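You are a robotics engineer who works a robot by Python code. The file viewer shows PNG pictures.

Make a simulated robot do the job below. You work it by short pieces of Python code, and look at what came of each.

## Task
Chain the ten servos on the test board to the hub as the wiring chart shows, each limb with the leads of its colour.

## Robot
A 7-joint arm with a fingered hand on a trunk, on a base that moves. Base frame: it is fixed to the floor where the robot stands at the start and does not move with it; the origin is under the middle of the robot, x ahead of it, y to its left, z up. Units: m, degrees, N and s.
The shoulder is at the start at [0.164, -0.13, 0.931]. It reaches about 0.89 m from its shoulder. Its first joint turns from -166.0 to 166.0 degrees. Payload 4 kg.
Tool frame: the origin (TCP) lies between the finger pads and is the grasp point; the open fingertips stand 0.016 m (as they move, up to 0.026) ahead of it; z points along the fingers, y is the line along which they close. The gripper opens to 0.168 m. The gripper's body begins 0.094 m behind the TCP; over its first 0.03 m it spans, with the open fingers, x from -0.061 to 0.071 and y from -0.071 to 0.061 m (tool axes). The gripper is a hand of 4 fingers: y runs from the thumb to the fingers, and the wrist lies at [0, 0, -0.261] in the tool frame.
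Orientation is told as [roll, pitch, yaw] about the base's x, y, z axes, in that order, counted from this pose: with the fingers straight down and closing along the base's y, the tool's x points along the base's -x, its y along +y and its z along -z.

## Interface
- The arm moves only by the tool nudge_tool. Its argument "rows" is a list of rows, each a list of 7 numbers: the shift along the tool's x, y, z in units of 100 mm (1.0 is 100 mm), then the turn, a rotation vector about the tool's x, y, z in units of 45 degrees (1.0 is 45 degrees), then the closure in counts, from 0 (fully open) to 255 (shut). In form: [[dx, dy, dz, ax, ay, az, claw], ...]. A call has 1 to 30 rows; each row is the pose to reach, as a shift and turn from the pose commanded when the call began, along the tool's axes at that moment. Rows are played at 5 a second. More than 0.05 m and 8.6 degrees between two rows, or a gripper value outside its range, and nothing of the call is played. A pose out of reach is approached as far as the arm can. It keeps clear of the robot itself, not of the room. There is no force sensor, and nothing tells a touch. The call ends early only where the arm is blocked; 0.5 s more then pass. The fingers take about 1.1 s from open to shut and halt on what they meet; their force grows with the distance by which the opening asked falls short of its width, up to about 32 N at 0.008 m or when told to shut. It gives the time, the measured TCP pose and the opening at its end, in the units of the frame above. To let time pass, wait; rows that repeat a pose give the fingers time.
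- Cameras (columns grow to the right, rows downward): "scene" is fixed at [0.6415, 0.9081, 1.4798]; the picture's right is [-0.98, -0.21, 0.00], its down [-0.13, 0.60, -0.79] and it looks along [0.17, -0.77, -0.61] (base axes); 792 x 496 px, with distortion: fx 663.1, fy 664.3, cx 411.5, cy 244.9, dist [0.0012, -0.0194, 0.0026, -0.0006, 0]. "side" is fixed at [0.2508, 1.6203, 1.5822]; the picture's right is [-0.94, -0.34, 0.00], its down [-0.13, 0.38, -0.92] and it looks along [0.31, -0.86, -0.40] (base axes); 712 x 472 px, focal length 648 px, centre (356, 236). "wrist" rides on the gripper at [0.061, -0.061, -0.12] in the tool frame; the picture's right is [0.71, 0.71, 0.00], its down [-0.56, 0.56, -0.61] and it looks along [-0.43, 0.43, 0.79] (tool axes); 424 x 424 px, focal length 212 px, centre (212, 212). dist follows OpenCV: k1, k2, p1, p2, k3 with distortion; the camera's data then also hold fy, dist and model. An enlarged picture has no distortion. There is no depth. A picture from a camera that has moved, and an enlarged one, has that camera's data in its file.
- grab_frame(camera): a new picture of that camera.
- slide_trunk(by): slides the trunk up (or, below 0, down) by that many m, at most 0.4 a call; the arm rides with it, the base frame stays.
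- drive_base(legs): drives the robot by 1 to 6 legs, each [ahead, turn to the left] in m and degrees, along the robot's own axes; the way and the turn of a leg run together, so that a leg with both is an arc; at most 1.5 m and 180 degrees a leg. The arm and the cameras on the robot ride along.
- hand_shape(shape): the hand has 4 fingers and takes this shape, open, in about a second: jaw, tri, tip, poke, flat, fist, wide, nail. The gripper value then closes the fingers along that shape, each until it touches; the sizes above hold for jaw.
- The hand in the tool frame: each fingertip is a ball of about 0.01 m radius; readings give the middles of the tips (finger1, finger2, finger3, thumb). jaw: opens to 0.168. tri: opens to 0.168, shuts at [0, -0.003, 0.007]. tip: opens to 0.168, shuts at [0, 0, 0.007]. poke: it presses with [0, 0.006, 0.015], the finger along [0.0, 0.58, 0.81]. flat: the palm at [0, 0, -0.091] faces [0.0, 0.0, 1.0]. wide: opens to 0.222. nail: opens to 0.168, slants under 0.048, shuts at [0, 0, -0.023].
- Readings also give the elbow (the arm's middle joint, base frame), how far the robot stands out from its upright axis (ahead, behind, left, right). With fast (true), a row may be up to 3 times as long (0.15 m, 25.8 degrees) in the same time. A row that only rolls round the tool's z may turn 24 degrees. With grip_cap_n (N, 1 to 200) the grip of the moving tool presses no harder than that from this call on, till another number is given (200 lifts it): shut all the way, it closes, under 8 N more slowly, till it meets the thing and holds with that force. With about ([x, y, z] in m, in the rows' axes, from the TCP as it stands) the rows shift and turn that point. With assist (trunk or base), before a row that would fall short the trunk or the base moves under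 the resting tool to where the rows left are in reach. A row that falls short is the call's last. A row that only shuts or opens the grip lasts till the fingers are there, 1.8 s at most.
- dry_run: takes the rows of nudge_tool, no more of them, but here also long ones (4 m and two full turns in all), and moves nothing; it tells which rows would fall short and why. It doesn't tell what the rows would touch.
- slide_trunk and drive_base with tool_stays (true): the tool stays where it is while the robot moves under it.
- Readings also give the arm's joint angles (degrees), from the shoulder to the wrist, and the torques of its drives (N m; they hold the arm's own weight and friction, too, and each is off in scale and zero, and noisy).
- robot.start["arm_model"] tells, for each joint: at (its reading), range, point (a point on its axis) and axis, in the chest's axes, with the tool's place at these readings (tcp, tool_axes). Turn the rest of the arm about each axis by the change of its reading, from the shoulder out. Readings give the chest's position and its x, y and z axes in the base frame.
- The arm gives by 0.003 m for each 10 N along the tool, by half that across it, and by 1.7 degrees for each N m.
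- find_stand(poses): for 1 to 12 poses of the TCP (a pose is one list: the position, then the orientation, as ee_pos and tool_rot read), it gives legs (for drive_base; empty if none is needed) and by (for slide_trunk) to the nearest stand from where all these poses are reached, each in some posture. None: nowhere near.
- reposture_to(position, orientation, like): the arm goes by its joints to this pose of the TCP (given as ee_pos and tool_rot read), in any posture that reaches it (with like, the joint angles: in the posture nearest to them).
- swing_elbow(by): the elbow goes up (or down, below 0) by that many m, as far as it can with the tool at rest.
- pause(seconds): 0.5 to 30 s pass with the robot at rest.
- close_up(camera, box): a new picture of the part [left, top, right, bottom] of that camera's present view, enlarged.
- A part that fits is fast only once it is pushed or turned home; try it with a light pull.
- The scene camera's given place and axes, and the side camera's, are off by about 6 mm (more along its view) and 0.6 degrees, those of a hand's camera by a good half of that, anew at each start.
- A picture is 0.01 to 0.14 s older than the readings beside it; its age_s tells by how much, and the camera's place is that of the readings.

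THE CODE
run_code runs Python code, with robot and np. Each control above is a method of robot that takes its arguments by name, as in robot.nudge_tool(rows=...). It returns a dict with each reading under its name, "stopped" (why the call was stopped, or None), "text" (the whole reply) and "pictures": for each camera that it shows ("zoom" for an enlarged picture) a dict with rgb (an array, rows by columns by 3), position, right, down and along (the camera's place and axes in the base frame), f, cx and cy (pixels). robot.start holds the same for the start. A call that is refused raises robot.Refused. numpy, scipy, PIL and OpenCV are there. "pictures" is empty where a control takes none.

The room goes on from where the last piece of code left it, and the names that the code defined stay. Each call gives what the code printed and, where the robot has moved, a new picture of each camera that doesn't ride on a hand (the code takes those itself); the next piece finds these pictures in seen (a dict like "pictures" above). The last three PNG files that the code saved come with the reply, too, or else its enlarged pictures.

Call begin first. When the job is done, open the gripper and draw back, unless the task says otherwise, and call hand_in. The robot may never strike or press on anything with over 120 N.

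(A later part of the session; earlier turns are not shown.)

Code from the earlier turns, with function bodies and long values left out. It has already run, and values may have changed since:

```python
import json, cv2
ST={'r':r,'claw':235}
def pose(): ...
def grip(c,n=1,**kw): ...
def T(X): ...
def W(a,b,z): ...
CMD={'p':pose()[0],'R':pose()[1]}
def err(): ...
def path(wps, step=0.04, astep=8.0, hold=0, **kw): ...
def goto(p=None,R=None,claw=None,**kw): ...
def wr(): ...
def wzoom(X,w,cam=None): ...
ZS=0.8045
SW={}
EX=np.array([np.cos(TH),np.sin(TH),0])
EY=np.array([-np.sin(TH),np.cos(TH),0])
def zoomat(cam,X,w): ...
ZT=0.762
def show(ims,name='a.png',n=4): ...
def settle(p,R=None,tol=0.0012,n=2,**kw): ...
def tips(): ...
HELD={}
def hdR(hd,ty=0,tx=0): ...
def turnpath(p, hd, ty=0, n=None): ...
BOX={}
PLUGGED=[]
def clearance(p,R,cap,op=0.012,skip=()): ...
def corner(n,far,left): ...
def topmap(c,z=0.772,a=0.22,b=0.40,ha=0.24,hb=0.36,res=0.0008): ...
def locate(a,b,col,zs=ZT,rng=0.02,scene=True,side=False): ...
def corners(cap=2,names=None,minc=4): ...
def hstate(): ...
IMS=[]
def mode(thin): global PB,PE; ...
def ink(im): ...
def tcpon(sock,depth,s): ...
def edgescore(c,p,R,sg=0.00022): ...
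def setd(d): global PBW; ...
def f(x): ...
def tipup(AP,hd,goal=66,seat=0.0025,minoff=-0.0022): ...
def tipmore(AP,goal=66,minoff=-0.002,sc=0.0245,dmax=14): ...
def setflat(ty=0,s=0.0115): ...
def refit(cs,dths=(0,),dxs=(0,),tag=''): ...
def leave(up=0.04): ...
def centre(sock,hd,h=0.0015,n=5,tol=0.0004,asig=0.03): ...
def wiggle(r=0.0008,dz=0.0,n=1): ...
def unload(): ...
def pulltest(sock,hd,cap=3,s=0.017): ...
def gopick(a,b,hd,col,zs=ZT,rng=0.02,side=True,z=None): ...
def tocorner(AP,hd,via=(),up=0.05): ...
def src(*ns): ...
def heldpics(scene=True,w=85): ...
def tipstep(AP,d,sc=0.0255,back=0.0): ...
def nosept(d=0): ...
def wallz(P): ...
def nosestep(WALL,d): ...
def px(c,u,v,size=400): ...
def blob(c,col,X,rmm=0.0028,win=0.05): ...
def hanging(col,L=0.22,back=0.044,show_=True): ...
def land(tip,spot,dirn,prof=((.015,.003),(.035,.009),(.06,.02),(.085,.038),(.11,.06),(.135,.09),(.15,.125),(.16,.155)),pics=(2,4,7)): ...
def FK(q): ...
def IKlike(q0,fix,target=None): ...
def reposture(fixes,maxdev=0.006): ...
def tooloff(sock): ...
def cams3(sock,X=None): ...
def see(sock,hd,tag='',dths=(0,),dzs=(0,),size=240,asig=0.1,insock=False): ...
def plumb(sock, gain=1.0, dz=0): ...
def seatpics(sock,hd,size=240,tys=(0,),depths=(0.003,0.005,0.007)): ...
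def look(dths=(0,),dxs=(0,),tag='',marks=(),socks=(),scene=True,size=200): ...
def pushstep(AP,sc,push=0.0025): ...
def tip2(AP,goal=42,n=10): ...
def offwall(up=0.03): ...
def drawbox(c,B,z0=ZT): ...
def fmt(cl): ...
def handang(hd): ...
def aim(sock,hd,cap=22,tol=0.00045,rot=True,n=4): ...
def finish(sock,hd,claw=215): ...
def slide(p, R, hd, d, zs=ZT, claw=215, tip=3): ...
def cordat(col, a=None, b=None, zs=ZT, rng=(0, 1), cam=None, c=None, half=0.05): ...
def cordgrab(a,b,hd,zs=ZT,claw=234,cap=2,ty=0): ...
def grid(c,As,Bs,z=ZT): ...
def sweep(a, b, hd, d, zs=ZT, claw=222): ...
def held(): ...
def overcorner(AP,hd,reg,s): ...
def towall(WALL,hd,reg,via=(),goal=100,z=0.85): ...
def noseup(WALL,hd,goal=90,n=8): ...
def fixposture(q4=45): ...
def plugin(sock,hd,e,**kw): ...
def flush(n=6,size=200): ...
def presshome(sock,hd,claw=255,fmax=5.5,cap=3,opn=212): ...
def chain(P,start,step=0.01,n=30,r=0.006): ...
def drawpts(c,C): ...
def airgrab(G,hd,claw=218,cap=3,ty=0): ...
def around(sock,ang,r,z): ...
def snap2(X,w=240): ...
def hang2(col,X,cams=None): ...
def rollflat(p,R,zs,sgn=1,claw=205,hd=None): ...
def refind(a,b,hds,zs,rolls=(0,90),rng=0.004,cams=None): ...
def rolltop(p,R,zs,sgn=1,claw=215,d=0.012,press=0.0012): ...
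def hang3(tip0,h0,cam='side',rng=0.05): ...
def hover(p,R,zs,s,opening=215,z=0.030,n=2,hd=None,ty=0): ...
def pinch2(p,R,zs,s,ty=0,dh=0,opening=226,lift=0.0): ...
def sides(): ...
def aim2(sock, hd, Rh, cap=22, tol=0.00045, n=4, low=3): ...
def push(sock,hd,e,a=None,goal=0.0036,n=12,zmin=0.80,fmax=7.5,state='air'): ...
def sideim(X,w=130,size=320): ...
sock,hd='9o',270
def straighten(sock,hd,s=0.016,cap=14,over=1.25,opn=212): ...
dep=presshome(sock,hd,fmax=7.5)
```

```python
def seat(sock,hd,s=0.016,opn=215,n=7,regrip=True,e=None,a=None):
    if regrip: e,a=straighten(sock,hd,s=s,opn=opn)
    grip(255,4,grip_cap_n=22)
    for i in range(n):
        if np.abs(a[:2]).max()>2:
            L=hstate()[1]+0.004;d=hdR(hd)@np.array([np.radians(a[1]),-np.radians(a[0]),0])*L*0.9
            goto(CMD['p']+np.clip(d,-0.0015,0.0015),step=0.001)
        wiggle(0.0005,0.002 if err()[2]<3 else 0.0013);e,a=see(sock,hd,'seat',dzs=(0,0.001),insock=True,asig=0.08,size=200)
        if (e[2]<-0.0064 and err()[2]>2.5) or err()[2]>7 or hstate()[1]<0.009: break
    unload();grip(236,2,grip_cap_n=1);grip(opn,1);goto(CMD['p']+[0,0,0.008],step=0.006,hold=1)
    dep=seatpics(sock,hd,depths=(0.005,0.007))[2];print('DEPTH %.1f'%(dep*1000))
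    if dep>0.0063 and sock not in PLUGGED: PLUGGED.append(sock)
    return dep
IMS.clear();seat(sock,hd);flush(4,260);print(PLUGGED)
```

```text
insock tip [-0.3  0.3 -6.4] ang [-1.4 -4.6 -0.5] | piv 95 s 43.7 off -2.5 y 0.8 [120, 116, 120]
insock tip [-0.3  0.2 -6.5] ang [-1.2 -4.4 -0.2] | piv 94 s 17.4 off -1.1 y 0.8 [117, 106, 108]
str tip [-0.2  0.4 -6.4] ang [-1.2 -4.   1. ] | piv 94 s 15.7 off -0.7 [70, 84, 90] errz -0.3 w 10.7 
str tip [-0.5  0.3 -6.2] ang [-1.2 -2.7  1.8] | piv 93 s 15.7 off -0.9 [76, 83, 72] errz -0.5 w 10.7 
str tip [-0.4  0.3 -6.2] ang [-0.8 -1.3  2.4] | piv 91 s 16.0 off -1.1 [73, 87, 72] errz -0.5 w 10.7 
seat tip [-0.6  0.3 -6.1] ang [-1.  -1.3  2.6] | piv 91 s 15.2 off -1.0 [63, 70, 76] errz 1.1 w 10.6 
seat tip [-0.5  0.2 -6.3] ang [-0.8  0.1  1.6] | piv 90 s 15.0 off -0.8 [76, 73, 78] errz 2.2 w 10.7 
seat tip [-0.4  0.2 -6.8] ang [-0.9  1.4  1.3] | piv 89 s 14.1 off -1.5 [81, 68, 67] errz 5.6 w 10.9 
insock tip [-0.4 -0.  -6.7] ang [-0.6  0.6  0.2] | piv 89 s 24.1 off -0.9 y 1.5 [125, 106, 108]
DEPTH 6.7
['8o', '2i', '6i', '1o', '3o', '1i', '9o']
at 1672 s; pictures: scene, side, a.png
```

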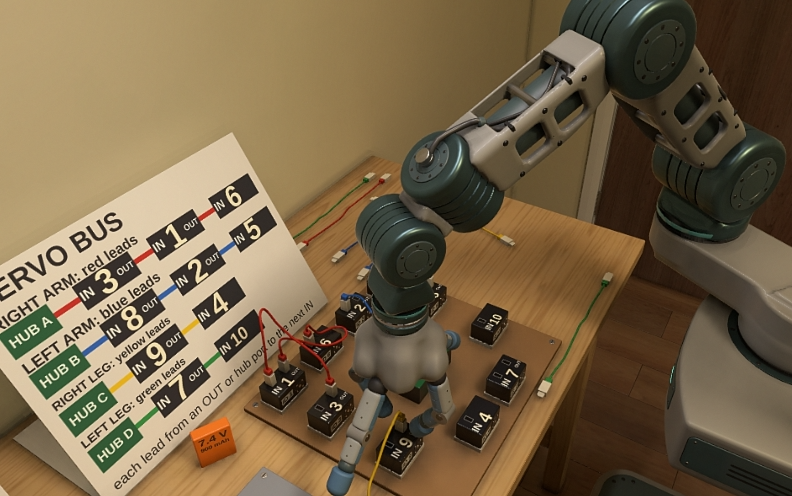

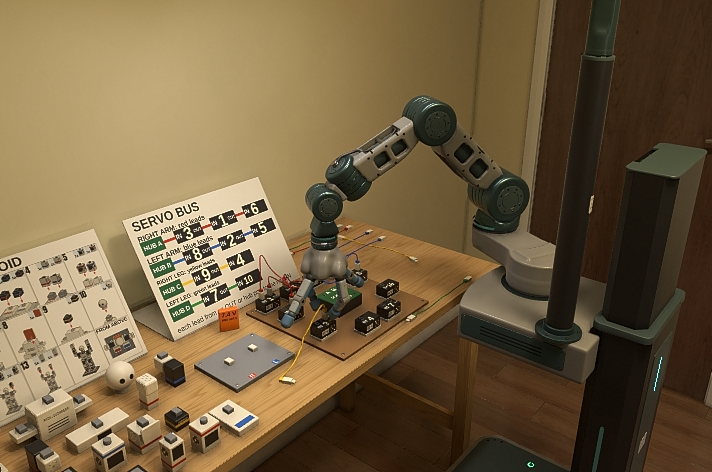

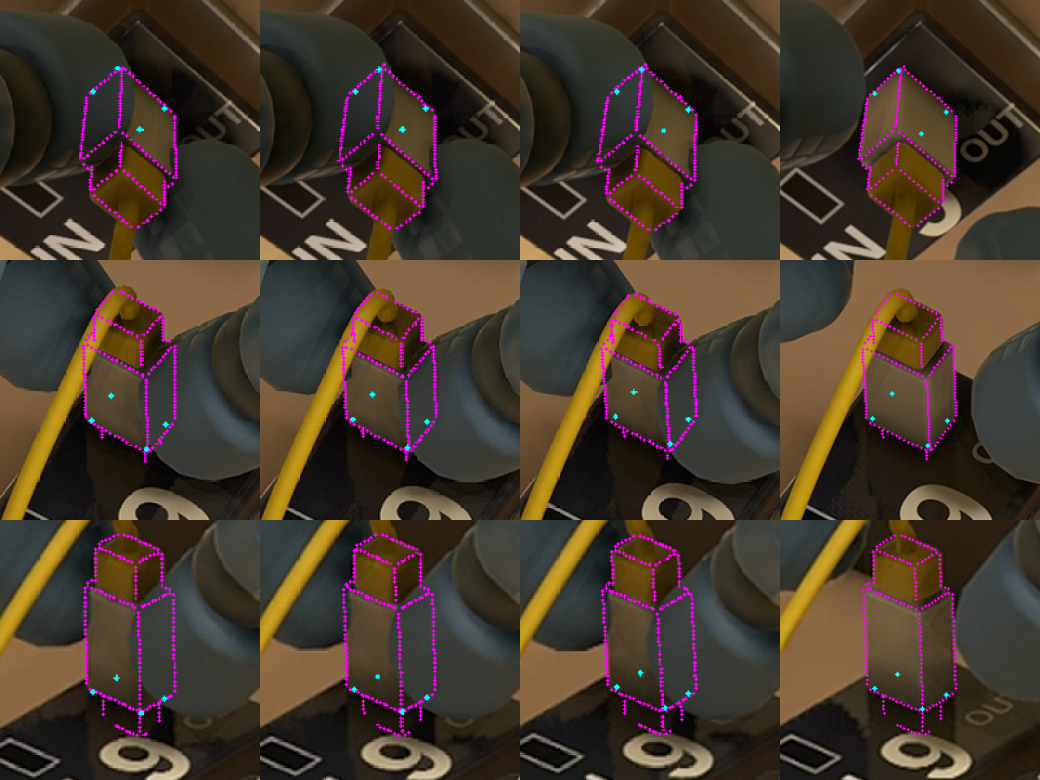

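```python
goto(CMD['p']+[0,0,0.08],claw=200,step=0.015)
path(turnpath(W(0.07,0.79,0.90),175),hold=1)
settle(W(0.075,0.795,0.84),hdR(175),claw=200,tol=0.002)
mode(False);p,R,ims=locate(0.07,0.795,'yellow',rng=0.025,scene=False,side=True)
c=T(p-R[:,2]*0.00975);X=W(c[0],c[1],ZT+0.005);zz=R[:,2];h=np.degrees(np.arctan2(zz@EY,zz@EX))
p,R,ims2=refind(c[0],c[1],(h,),ZT,cams=[wzoom(X,90),zoomat('side',X,90)])
show([cv2.resize(i,(320,320)) for i in ims2]+[cv2.resize(wr()['rgb'],(320,320)),sideim(X,200)]);print(ST['r']['joint angles'])
```

```text
guess 1.58 0.0754 0.8056 -156
centre [0.0755 0.8061 0.7642] heading -155.9 down 2.0 widthaxis az 114.2 el 1.2 [135]
centre [0.0748 0.8056 0.7658] heading -155.2 down 0.6 widthaxis az 114.9 el 3.4 [98, 119]
[2.1, -74.4, 52.9, 64.6, 0.6, 62.6, -13.1]
at 1678 s; pictures: scene, side, a.png
```

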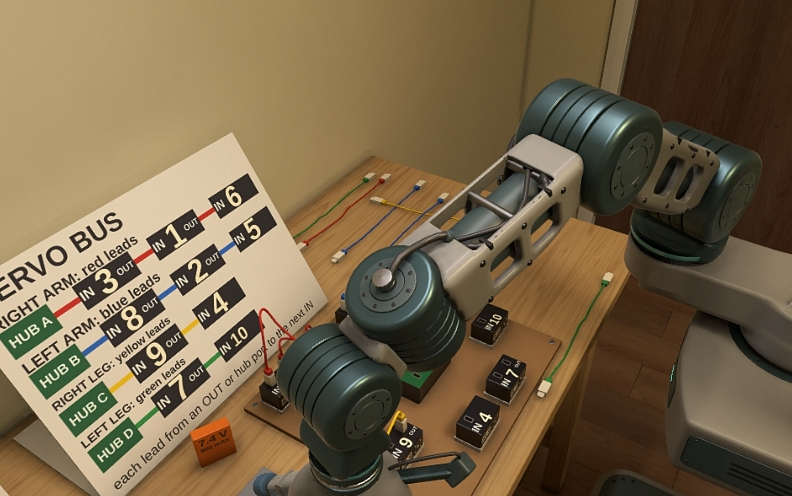

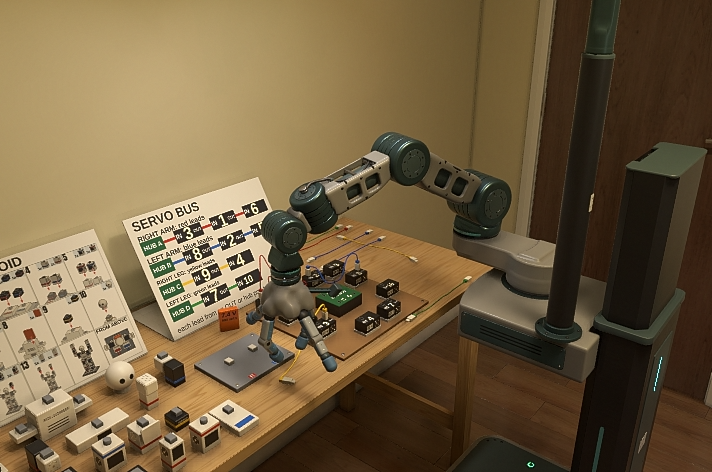

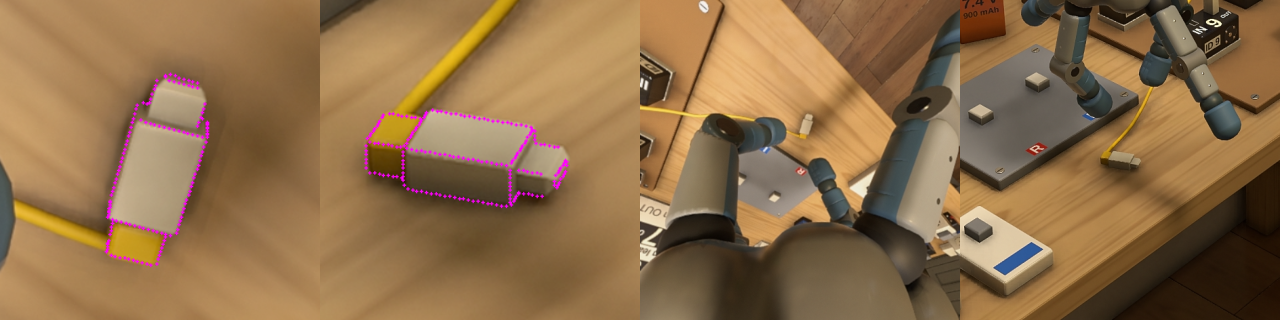

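```python
c1=zoomat('side',W(0.19,0.82,0.775),130);c2=wzoom(W(0.19,0.82,0.775),200)
I=[]
for c_ in (c1,c2):
    for z in (0.770,0.779):
        I.append(cv2.resize(topmap(c_,z=z,a=0.18,b=0.82,ha=0.1,hb=0.1,res=0.0005),(400,400)))
show(I,n=4)
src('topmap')
```

```text
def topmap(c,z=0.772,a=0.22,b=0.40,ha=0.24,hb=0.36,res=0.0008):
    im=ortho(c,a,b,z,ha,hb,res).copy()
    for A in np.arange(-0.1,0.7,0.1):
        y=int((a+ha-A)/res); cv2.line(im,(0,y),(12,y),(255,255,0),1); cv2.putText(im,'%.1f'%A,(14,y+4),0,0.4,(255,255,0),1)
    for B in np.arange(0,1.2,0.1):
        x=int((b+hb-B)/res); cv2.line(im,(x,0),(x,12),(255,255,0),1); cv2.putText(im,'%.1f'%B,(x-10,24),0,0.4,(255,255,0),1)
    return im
at 1678 s; pictures: a.png
```

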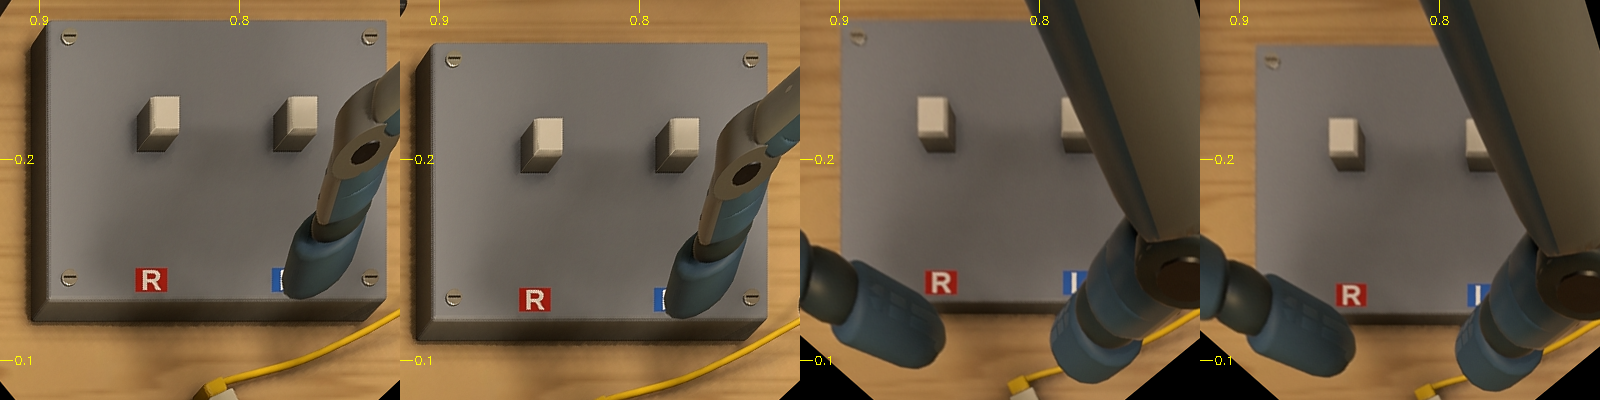

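```python
BOX['studR']=(0.203,0.225,0.836,0.852,0.778);BOX['studL']=(0.203,0.225,0.768,0.784,0.778)
def refind2(a,b,hds,zs,rolls=(0,),rng=0.003):
    X=W(a,b,zs+0.005);return refind(a,b,hds,zs,rolls=rolls,rng=rng,cams=[wzoom(X,90),zoomat('side',X,90)])
s=0.0135;zz=R[:,2];G=np.r_[(p-zz*s)[:2],0]
path(turnpath(G+[0,0,0.84],205));settle(G+[0,0,ZT+0.036],hdR(205,-2),claw=215,step=0.01,grip_cap_n=1)
p,R,ims=refind2(0.0748,0.8056,(205,),ZT)
pinch2(p,R,ZT,s,ty=-2,lift=0.012)
X=pose()[0]-[0,0,0.008]
show([cv2.resize(i,(320,320)) for i in ims]+[cv2.resize(wzoom(X,110)['rgb'],(320,320)),sideim(X,110)])
```

```text
centre [0.0739 0.8055 0.7647] heading -155.4 down -0.1 widthaxis az 114.6 el 1.2 [145, 74]
{'rear': (9.9, 'plate'), 'pinch': (25.3, 'plate'), 'front': (11.6, 'table')}
pinch [-0.4  0.7  1.4 -0.  -0.1 -0. ] 1.5 w 8.1 side x 122 z -12.0 | f2 [-0.6 15.2  7. ] th [ -0.3 -13.6   7.6]
at 1690 s; pictures: scene, side, a.png
```

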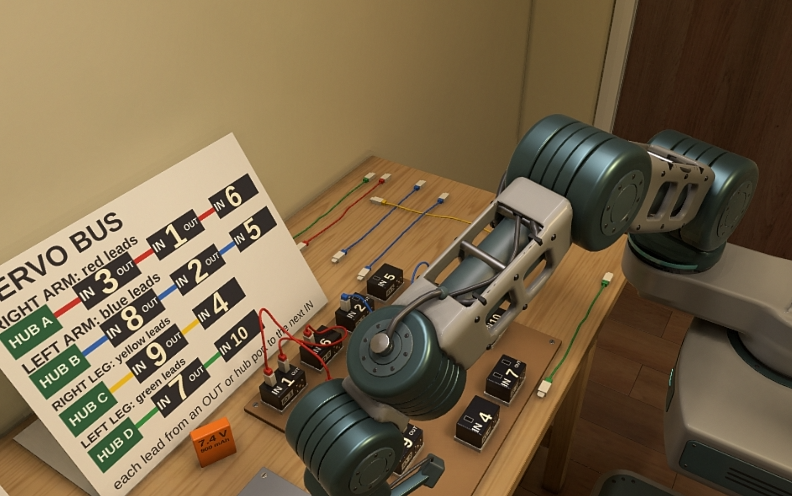

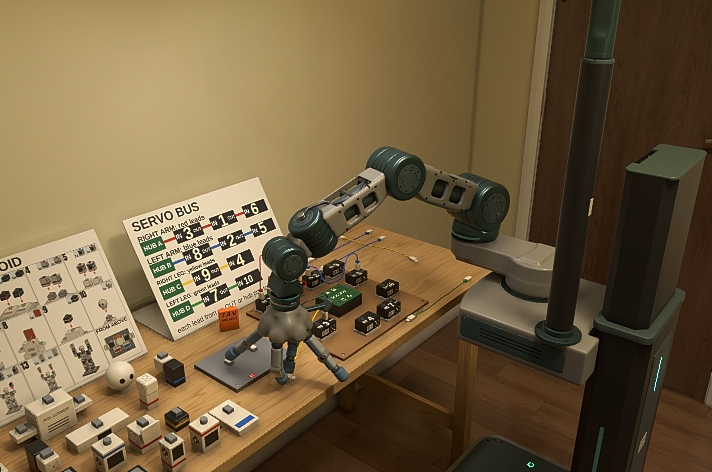

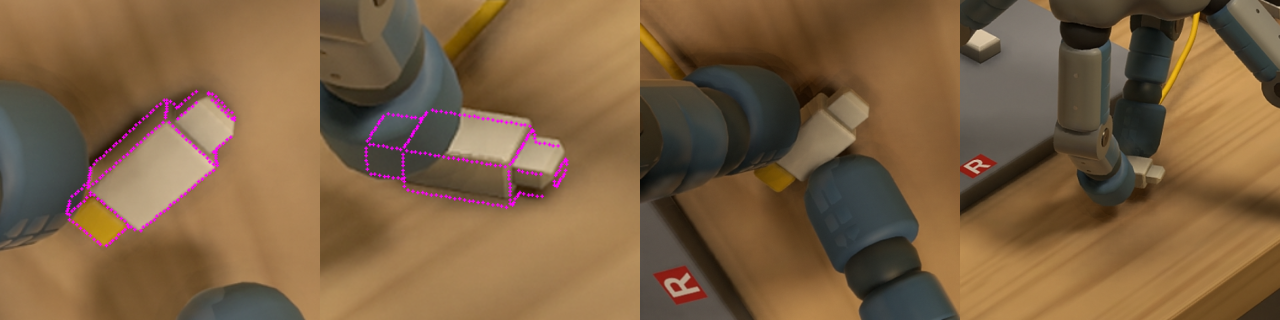

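```python
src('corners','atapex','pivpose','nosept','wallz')
corners()
print({k:np.round(v,3).tolist() for k,v in BOX.items()})
show([sideim(W(0.09,0.72,0.79),200,420)])
```

```text
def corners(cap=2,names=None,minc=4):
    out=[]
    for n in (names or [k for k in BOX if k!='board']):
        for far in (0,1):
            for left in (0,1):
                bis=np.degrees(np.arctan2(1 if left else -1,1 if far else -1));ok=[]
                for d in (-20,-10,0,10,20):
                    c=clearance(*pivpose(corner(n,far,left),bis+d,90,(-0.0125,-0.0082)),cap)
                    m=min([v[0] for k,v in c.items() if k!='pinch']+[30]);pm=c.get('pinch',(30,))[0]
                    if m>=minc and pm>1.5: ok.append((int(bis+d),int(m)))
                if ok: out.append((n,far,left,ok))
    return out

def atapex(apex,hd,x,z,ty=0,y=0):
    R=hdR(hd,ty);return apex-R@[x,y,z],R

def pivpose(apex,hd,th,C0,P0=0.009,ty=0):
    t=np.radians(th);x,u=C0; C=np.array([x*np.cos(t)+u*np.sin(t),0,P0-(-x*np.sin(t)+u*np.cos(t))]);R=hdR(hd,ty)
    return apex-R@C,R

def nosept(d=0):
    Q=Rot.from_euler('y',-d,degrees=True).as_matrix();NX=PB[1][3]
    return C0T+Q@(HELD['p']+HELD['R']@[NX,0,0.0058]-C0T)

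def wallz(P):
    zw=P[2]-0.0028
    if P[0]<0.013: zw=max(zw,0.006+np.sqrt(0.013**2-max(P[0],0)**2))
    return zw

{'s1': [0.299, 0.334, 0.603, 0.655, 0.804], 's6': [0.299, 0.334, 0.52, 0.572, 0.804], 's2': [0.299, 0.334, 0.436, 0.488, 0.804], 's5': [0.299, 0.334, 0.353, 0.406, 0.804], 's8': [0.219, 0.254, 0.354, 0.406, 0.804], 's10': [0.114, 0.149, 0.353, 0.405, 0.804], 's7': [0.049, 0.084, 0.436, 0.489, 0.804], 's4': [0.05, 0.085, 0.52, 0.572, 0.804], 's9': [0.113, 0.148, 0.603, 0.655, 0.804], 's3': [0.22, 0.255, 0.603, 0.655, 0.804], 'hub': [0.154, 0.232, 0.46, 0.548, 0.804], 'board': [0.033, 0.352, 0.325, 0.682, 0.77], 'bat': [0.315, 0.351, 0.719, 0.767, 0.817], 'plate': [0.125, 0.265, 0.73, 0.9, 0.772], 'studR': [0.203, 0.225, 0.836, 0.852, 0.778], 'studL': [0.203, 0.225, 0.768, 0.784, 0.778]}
at 1690 s; pictures: a.png
```

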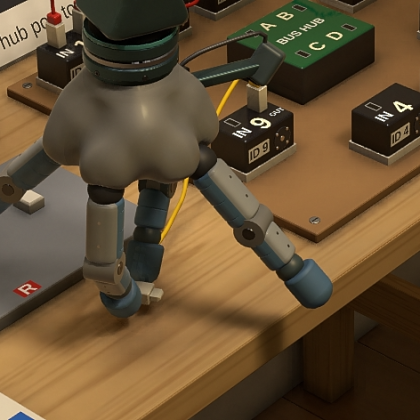

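```python
for o in corners(names=['s4','s7','s9','s3','hub','s10'],minc=2): print(o, np.round(T(corner(*o[:3]))[:2],3))
def walls(names,ts=(0.5,)):
    for n in names:
        a0,a1,b0,b1,_=BOX[n]
        for t in ts:
            for nm,P,h in (('right',(a0+(a1-a0)*t,b0),90),('left',(a0+(a1-a0)*t,b1),270),('near',(a0,b0+(b1-b0)*t),0),('far',(a1,b0+(b1-b0)*t),180)):
                Rg=hdR(h);ms=[]
                for x,z in ((0.018,0.012),(0.002,0.019)):
                    c=clearance(W(P[0],P[1],ZS)-Rg@[x,0,z],Rg,3);ms.append(c)
                m=min([(v[0],k,v[1]) for c in ms for k,v in c.items() if not (k=='pinch' and v[1]==n)]+[(30,'','')])
                if m[0]>0: print(n,nm,np.round(P,3),h,m)
walls(['s4','s7','s9','hub'])
```

```text
('s4', 0, 1, [(125, 16), (135, 15), (145, 3)]) [0.05  0.572]
('s4', 1, 1, [(25, 10), (35, 16), (45, 13), (55, 9)]) [0.085 0.572]
('s7', 0, 0, [(-145, 4), (-135, 15), (-125, 15)]) [0.049 0.436]
('s7', 1, 0, [(-55, 8), (-45, 12), (-35, 20), (-25, 10)]) [0.084 0.436]
('s9', 0, 0, [(-145, 8), (-135, 13), (-125, 3)]) [0.113 0.603]
('s9', 0, 1, [(125, 6), (135, 18), (145, 8)]) [0.113 0.655]
('s9', 1, 0, [(-35, 7), (-25, 17)]) [0.148 0.603]
('s9', 1, 1, [(25, 25), (35, 9), (65, 6)]) [0.148 0.655]
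('s3', 0, 0, [(-135, 10)]) [0.22  0.603]
('s3', 0, 1, [(115, 21), (125, 6)]) [0.22  0.655]
('s3', 1, 0, [(-35, 5)]) [0.255 0.603]
('hub', 0, 0, [(-155, 8)]) [0.154 0.46 ]
('hub', 0, 1, [(155, 8)]) [0.154 0.548]
('s10', 0, 0, [(-145, 7), (-135, 18), (-125, 7)]) [0.114 0.353]
('s10', 0, 1, [(125, 3), (135, 12), (145, 8)]) [0.114 0.405]
('s10', 1, 0, [(-65, 8), (-35, 10), (-25, 26)]) [0.149 0.353]
('s10', 1, 1, [(25, 18), (35, 8)]) [0.149 0.405]
s4 right [0.067 0.52 ] 90 (np.float64(3.5), 'pinch', 's7')
s4 left [0.067 0.572] 270 (np.float64(4.5), 'front', 's7')
s4 near [0.05  0.546] 0 (np.float64(8.8), 'front', 'hub')
s4 far [0.085 0.546] 180 (np.float64(4.5), 'rear', 'hub')
s7 right [0.067 0.436] 90 (np.float64(4.5), 'front', 's4')
s7 left [0.067 0.489] 270 (np.float64(3.5), 'pinch', 's4')
s7 near [0.049 0.463] 0 (np.float64(9.2), 'front', 'hub')
s7 far [0.084 0.463] 180 (np.float64(4.5), 'rear', 'hub')
s9 left [0.131 0.655] 270 (np.float64(20.0), 'front', 'hub')
s9 near [0.113 0.629] 0 (np.float64(7.7), 'front', 'plug3o')
hub right [0.193 0.46 ] 90 (np.float64(4.8), 'front', 'hub')
hub left [0.193 0.548] 270 (np.float64(4.8), 'front', 'hub')
hub near [0.154 0.504] 0 (np.float64(8.6), 'front', 'hub')
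hub far [0.232 0.504] 180 (np.float64(8.6), 'front', 'hub')
at 1690 s; pictures: none, as the robot has not moved
```

```python
I=[]
def step_(a,b,z,hd,X=None,w=260,**kw):
    path(turnpath(W(a,b,z),hd),step=0.010,astep=5,**kw);I.append(sideim(W(0.09,0.62,0.81) if X is None else X,w));held()
try:
    step_(0.06,0.78,0.81,215)
    step_(0.03,0.71,0.83,245)
    step_(0.015,0.62,0.838,250)
    step_(0.02,0.54,0.842,245)
finally: show(I)
print(tips())
```

```text
w 8.2 side x 122 z -10.7 | f2 [-0.6 15.2  7. ] th [ -0.3 -13.6   7.6]
at 1698 s; pictures: scene, side, a.png
```

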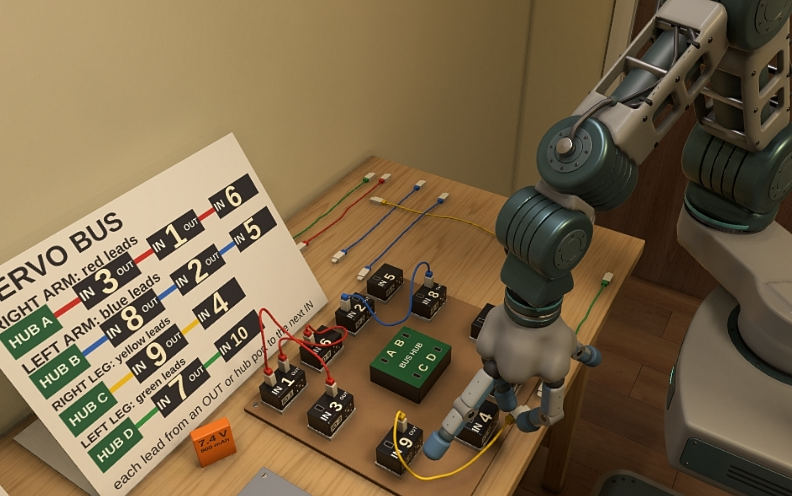

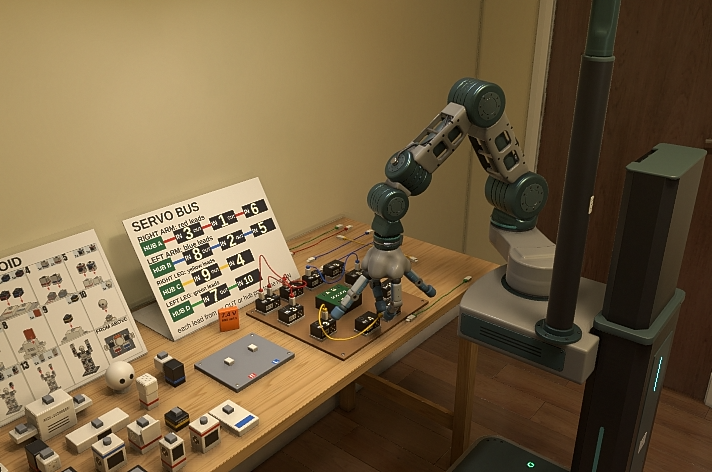

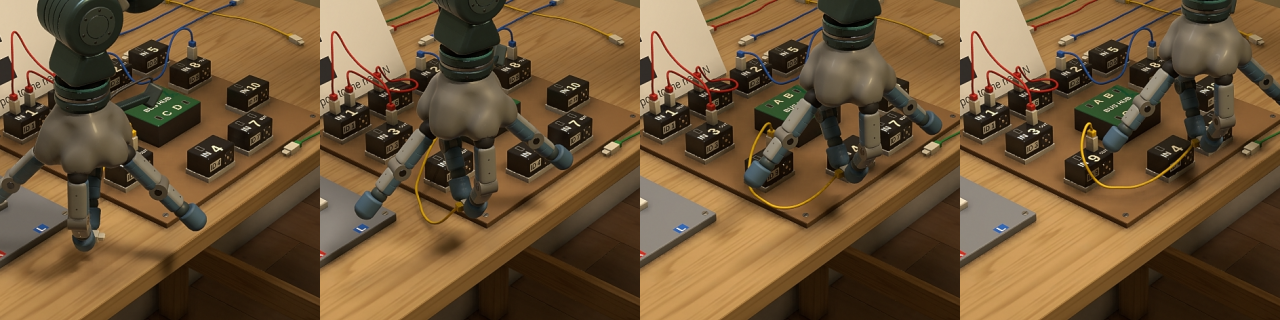

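```python
I=[]
def step2(a,b,z,hd,X,w=200):
    path(turnpath(W(a,b,z),hd),step=0.008,astep=4,hold=1);I.append(snap2(X,w*1.4));held()
def showI():
    show([i[0] for i in I]+[i[1] for i in I],n=len(I))
X=W(0.09,0.57,0.81)
try:
    step2(0.035,0.53,0.862,245,X)
    step2(0.04,0.50,0.865,243,X)
finally: showI()
print(tips())
```

```text
w 8.2 side x 122 z -10.7 | f2 [-0.6 15.2  7. ] th [ -0.3 -13.6   7.6]
at 1701 s; pictures: scene, side, a.png
```

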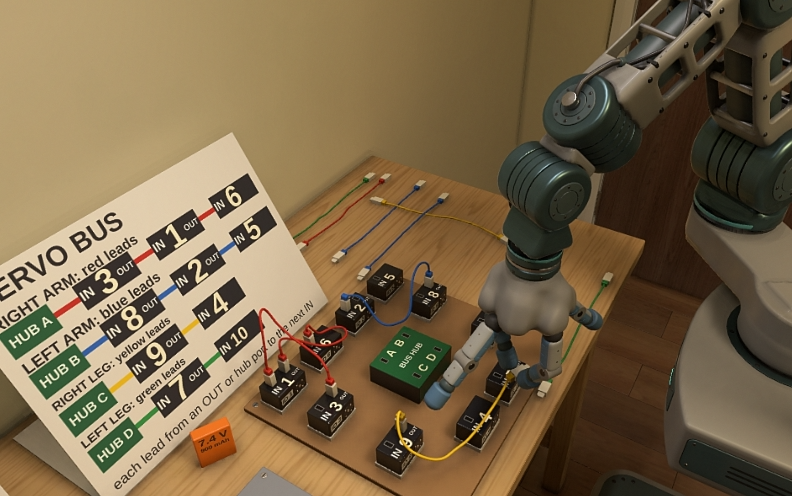

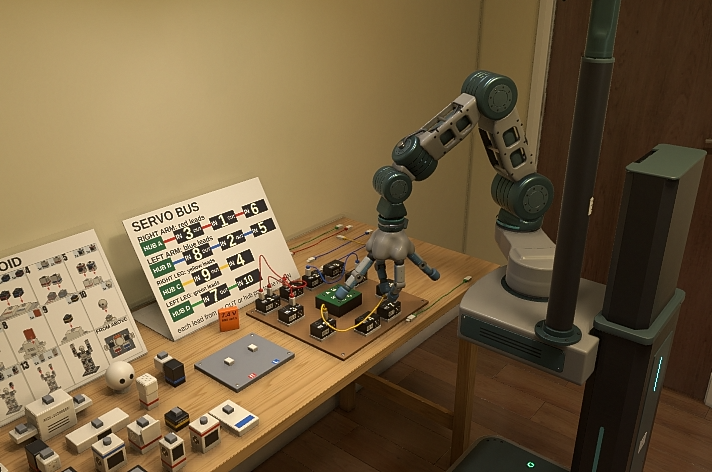

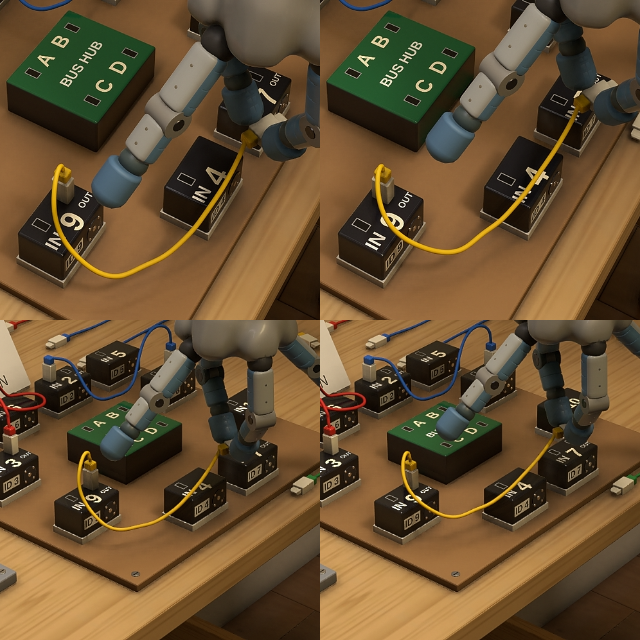

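```python
I=[];AP=corner('s7',0,0);hd=232
step2(0.045,0.46,0.855,238,X)
IMS.clear();overcorner(AP,hd,'7o',0.0135);I.append(snap2(X,280))
show([i[0] for i in I]+[i[1] for i in I],'b.png',n=4)
flush(1,260)
```

```text
over piv -2 s 14.1 off 7.5 lean -0 tw 2 y 0.1 [87, 88, 53] w 8.2  apex [-10.4  -0.3 -17.3]
at 1705 s; pictures: scene, side, b.png, a.png
```

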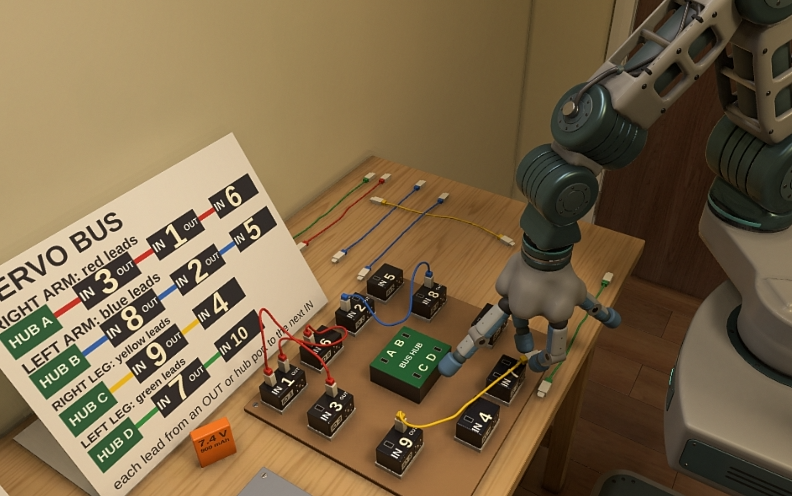

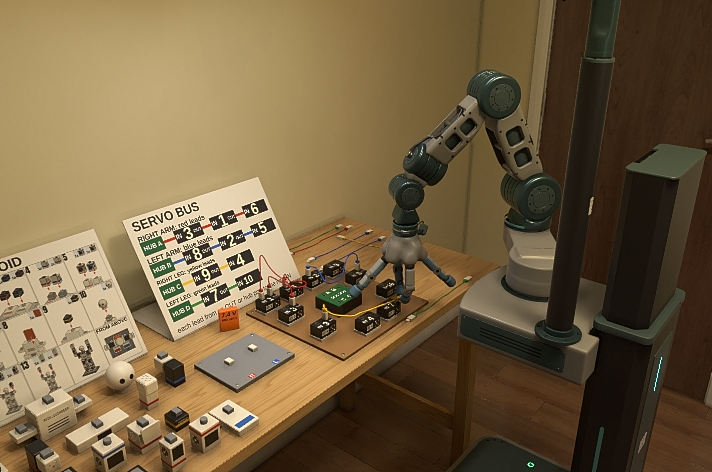

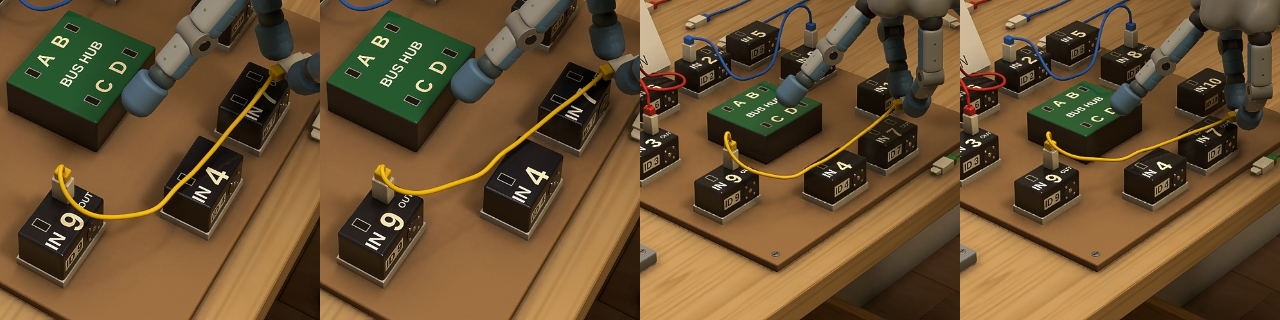

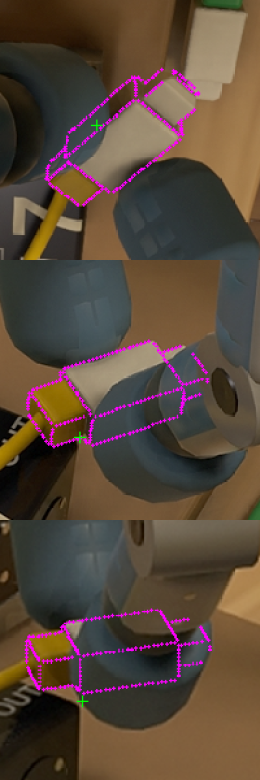

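```python
try: tip2(AP)
finally: flush(8)
```

```text
push 18 piv 6 s 14.2 off 7.5 lean -0 tw 5 y -0.5 [85, 83, 49] w 8.3  apex [ -4.1   0.2 -17.9]
push 18 piv 12 s 14.6 off 6.1 lean -1 tw 9 y -0.9 [73, 67, 52] w 8.4  apex [ -4.2   0.2 -17.7]
push 18 piv 26 s 15.5 off 4.3 lean -2 tw 12 y -0.8 [111, 82, 57] w 8.7  apex [ -4.2   0.2 -17.3]
push 18 piv 41 s 15.2 off 3.2 lean -1 tw 2 y 0.4 [93, 47, 38] w 8.0  apex [ -3.6   0.6 -17.6]
push 26 piv 56 s 15.1 off 1.9 lean 1 tw -1 y 0.6 [84, 38, 45] w 7.1  apex [ -3.5  -0.7 -25.3]
push 26 piv 77 s 15.5 off 1.3 lean 3 tw -4 y -0.0 [51, 51, 48] w 6.6  apex [ -4.1   0.2 -25.7]
at 1714 s; pictures: scene, side, a.png
```

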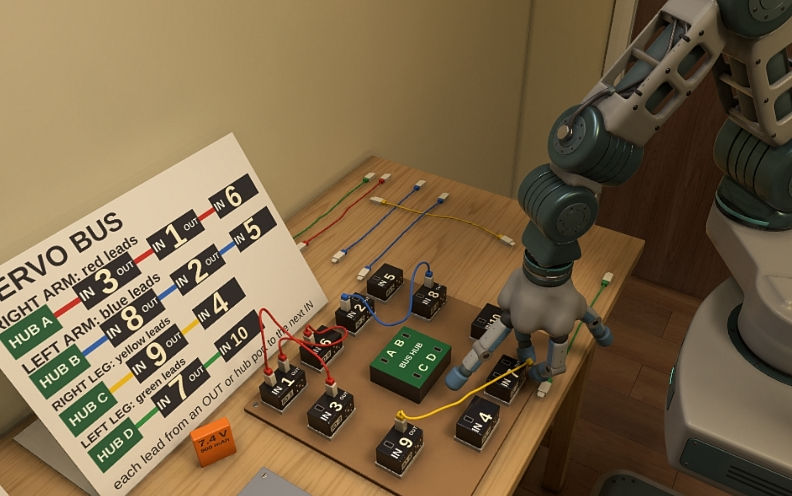

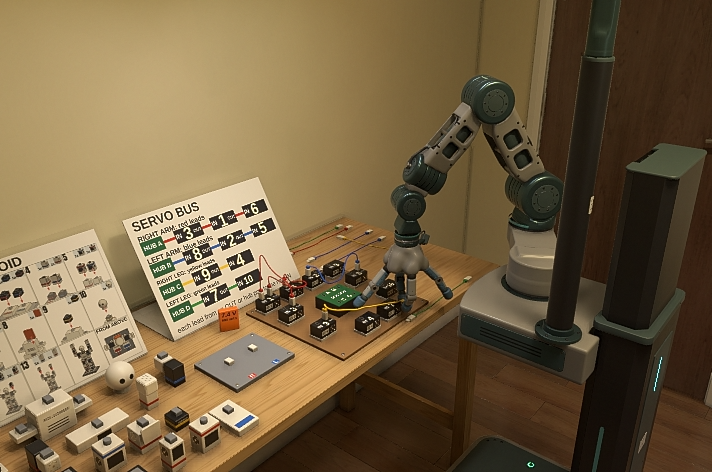

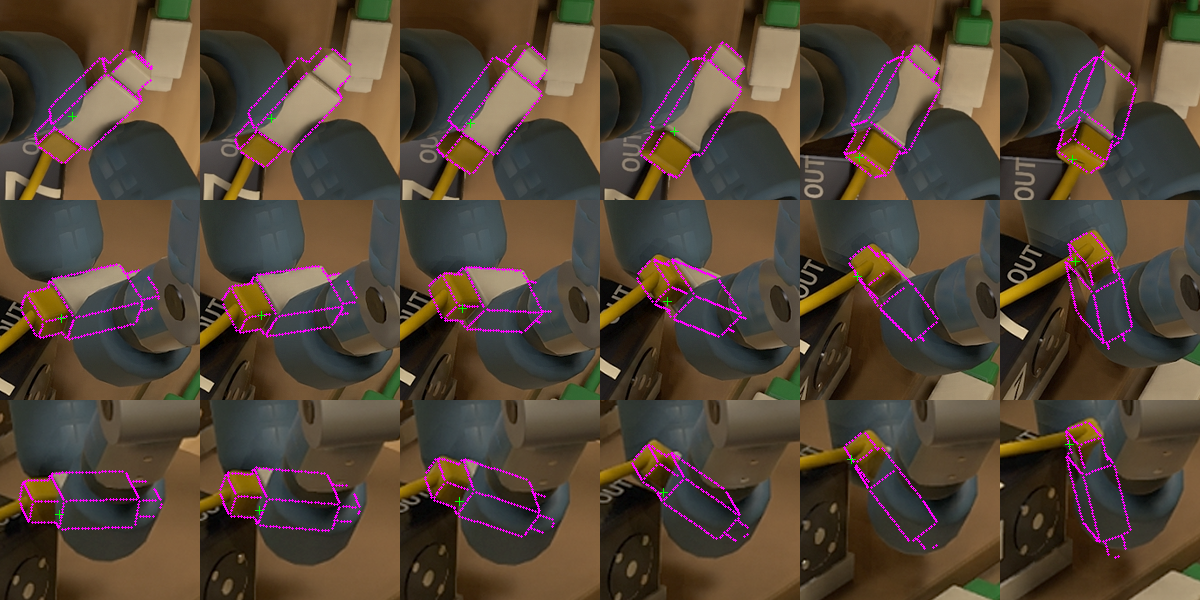

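```python
I=[];leave(0.045);X=W(0.09,0.6,0.81)
try:
    step2(0.03,0.52,0.87,255,X)
    step2(0.025,0.62,0.87,270,X)
    step2(0.04,0.67,0.865,270,X)
    step2(0.066,0.595,0.85,270,X)
finally: show([i[0] for i in I]+[i[1] for i in I],'b.png',n=len(I))
ST['reg']='4i';look((0,-12,-24),tag='carried');flush(1,260)
```

```text
carried piv 66 s 15.2 off 1.6 lean 1 tw -1 y 0.1 [93, 57, 69] w 6.7
at 1727 s; pictures: scene, side, b.png, a.png
```

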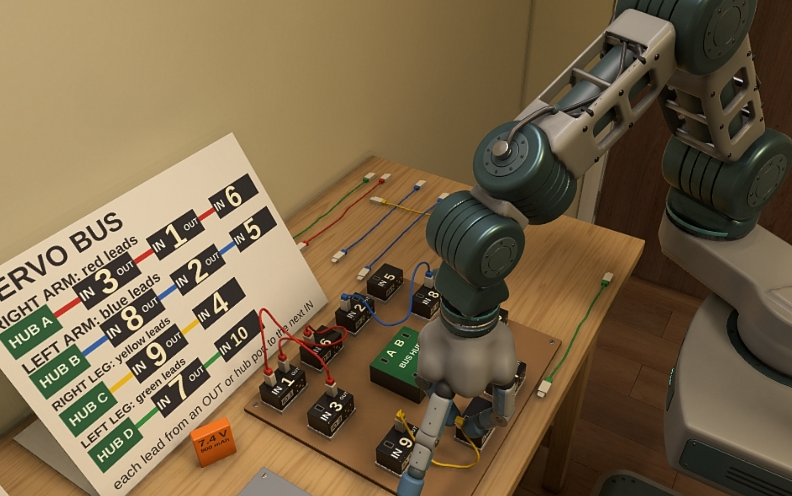

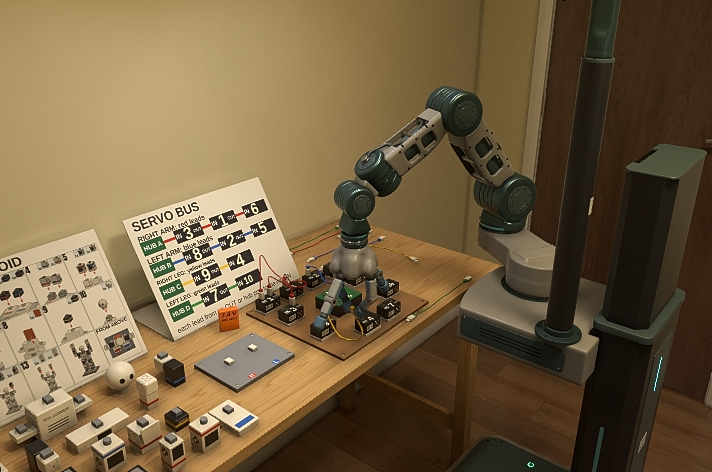

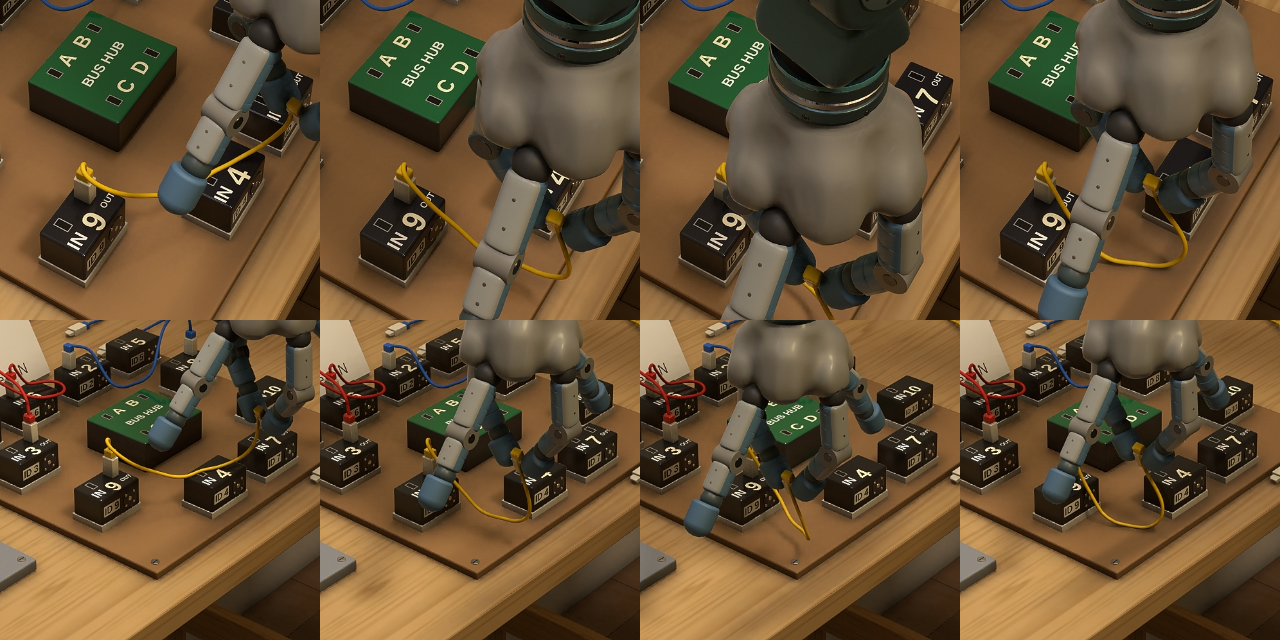

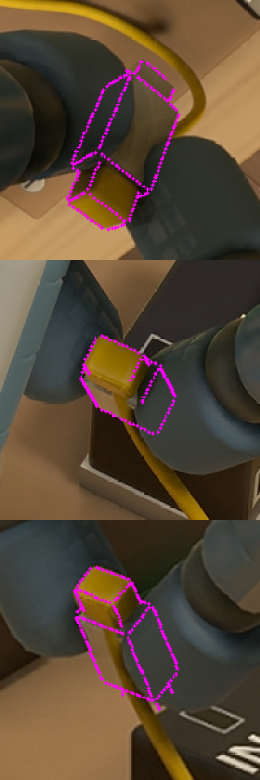

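```python
WALL=W(0.0675,BOX['s4'][3],ZS);hd=270
try:
    noseup(WALL,hd,goal=100);offwall(0.014);look((0,-8,-16),tag='after')
finally: flush(7)
```

```text
wall piv 66 s 15.1 off 1.4 lean 1 tw 1 y 0.2 [95, 48, 73] w 6.7  
down piv 67 s 14.4 off 0.7 lean 1 tw 3 y 0.7 [79, 56, 75] w 6.7  
nose piv 81 s 14.9 off 1.3 lean 1 tw 3 y 0.3 [69, 69, 79] w 6.8  
     wall [ 4.8  0.8 22.7] nose [ 4.3 -0.1 25.3]
nose piv 96 s 15.2 off 2.0 lean 1 tw -0 y -0.1 [63, 96, 85] w 6.8  
     wall [-1.3  0.7 23.8] nose [-2.   0.2 25.9]
nose piv 103 s 13.5 off 1.5 lean 1 tw -0 y 0.6 [56, 101, 98] w 6.8  
     wall [-2.6 -0.2 21. ] nose [-3.4 -0.1 24. ]
after piv 95 s 15.2 off 2.1 lean 1 tw 1 y -0.2 [61, 98, 84] w 6.8
at 1735 s; pictures: scene, side, a.png
```

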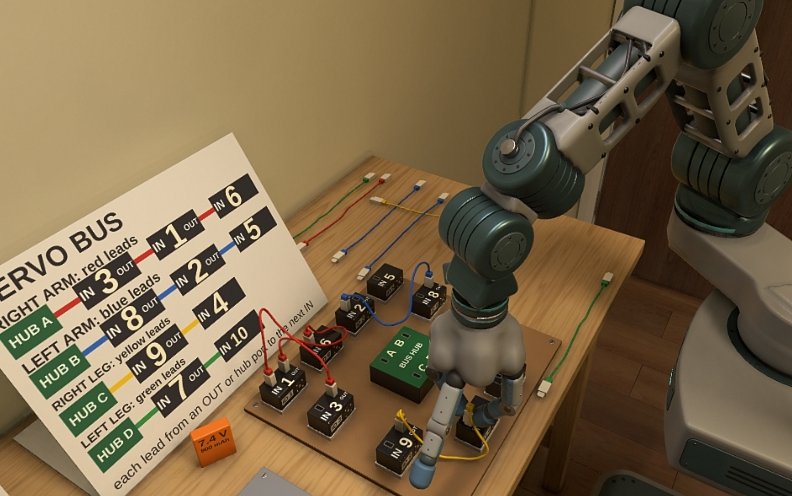

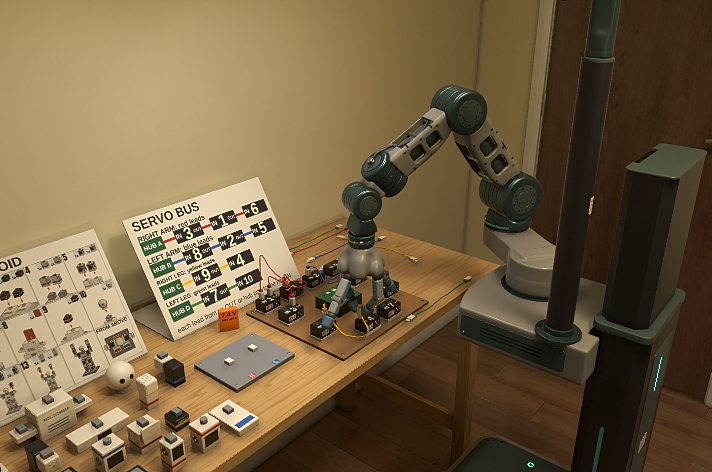

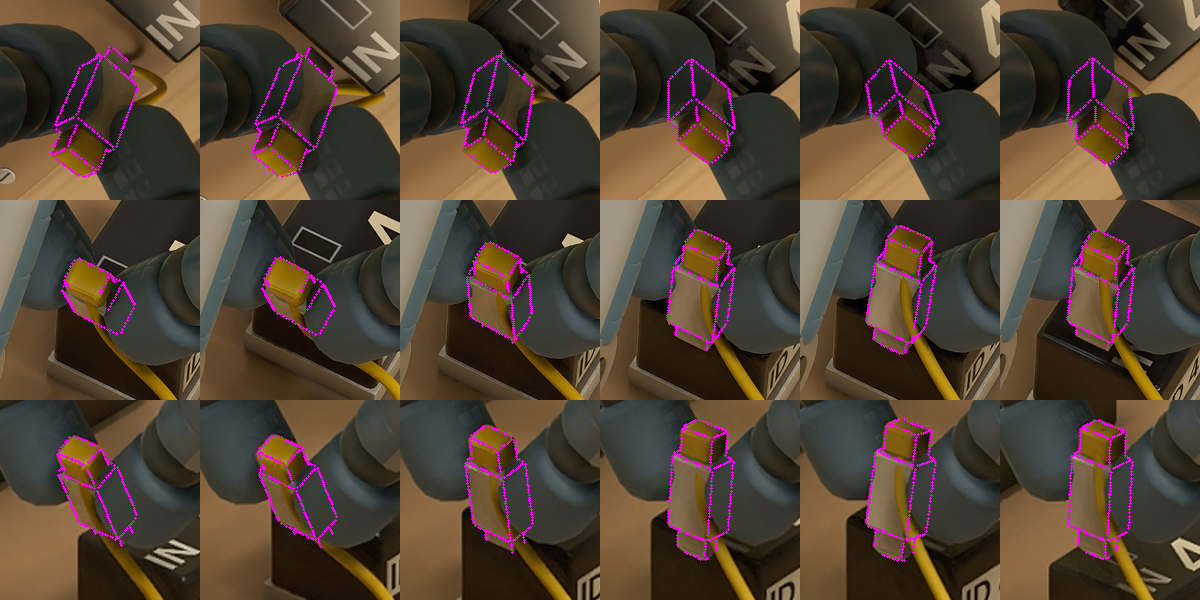

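```python
sock='4i';grip(255,3,grip_cap_n=8);I=[]
goto(W(0.072,0.56,0.845),step=0.008);goto(W(0.072,0.50,0.845),step=0.008,hold=1);I.append(snap2(pose()[0]-[0,0,0.01],150));held()
goto(W(0.074,0.53,0.840),step=0.008,hold=1);I.append(snap2(pose()[0]-[0,0,0.01],150))
settle(SW[sock]+[0,0,0.04],hdR(hd),step=0.008);I.append(snap2(pose()[0]-[0,0,0.01],150))
show([i[0] for i in I]+[i[1] for i in I],'b.png',n=len(I))
IMS.clear();e,a=see(sock,hd,dths=(0,-8,8));flush(1,260)
```

```text
tip [-0.3  4.6 14.1] ang [ 0.7 -4.8 -0.6] | piv 95 s 14.1 off 1.8 [65, 104, 84] errz -0.7 w 7.4
at 1742 s; pictures: scene, side, b.png, a.png
```

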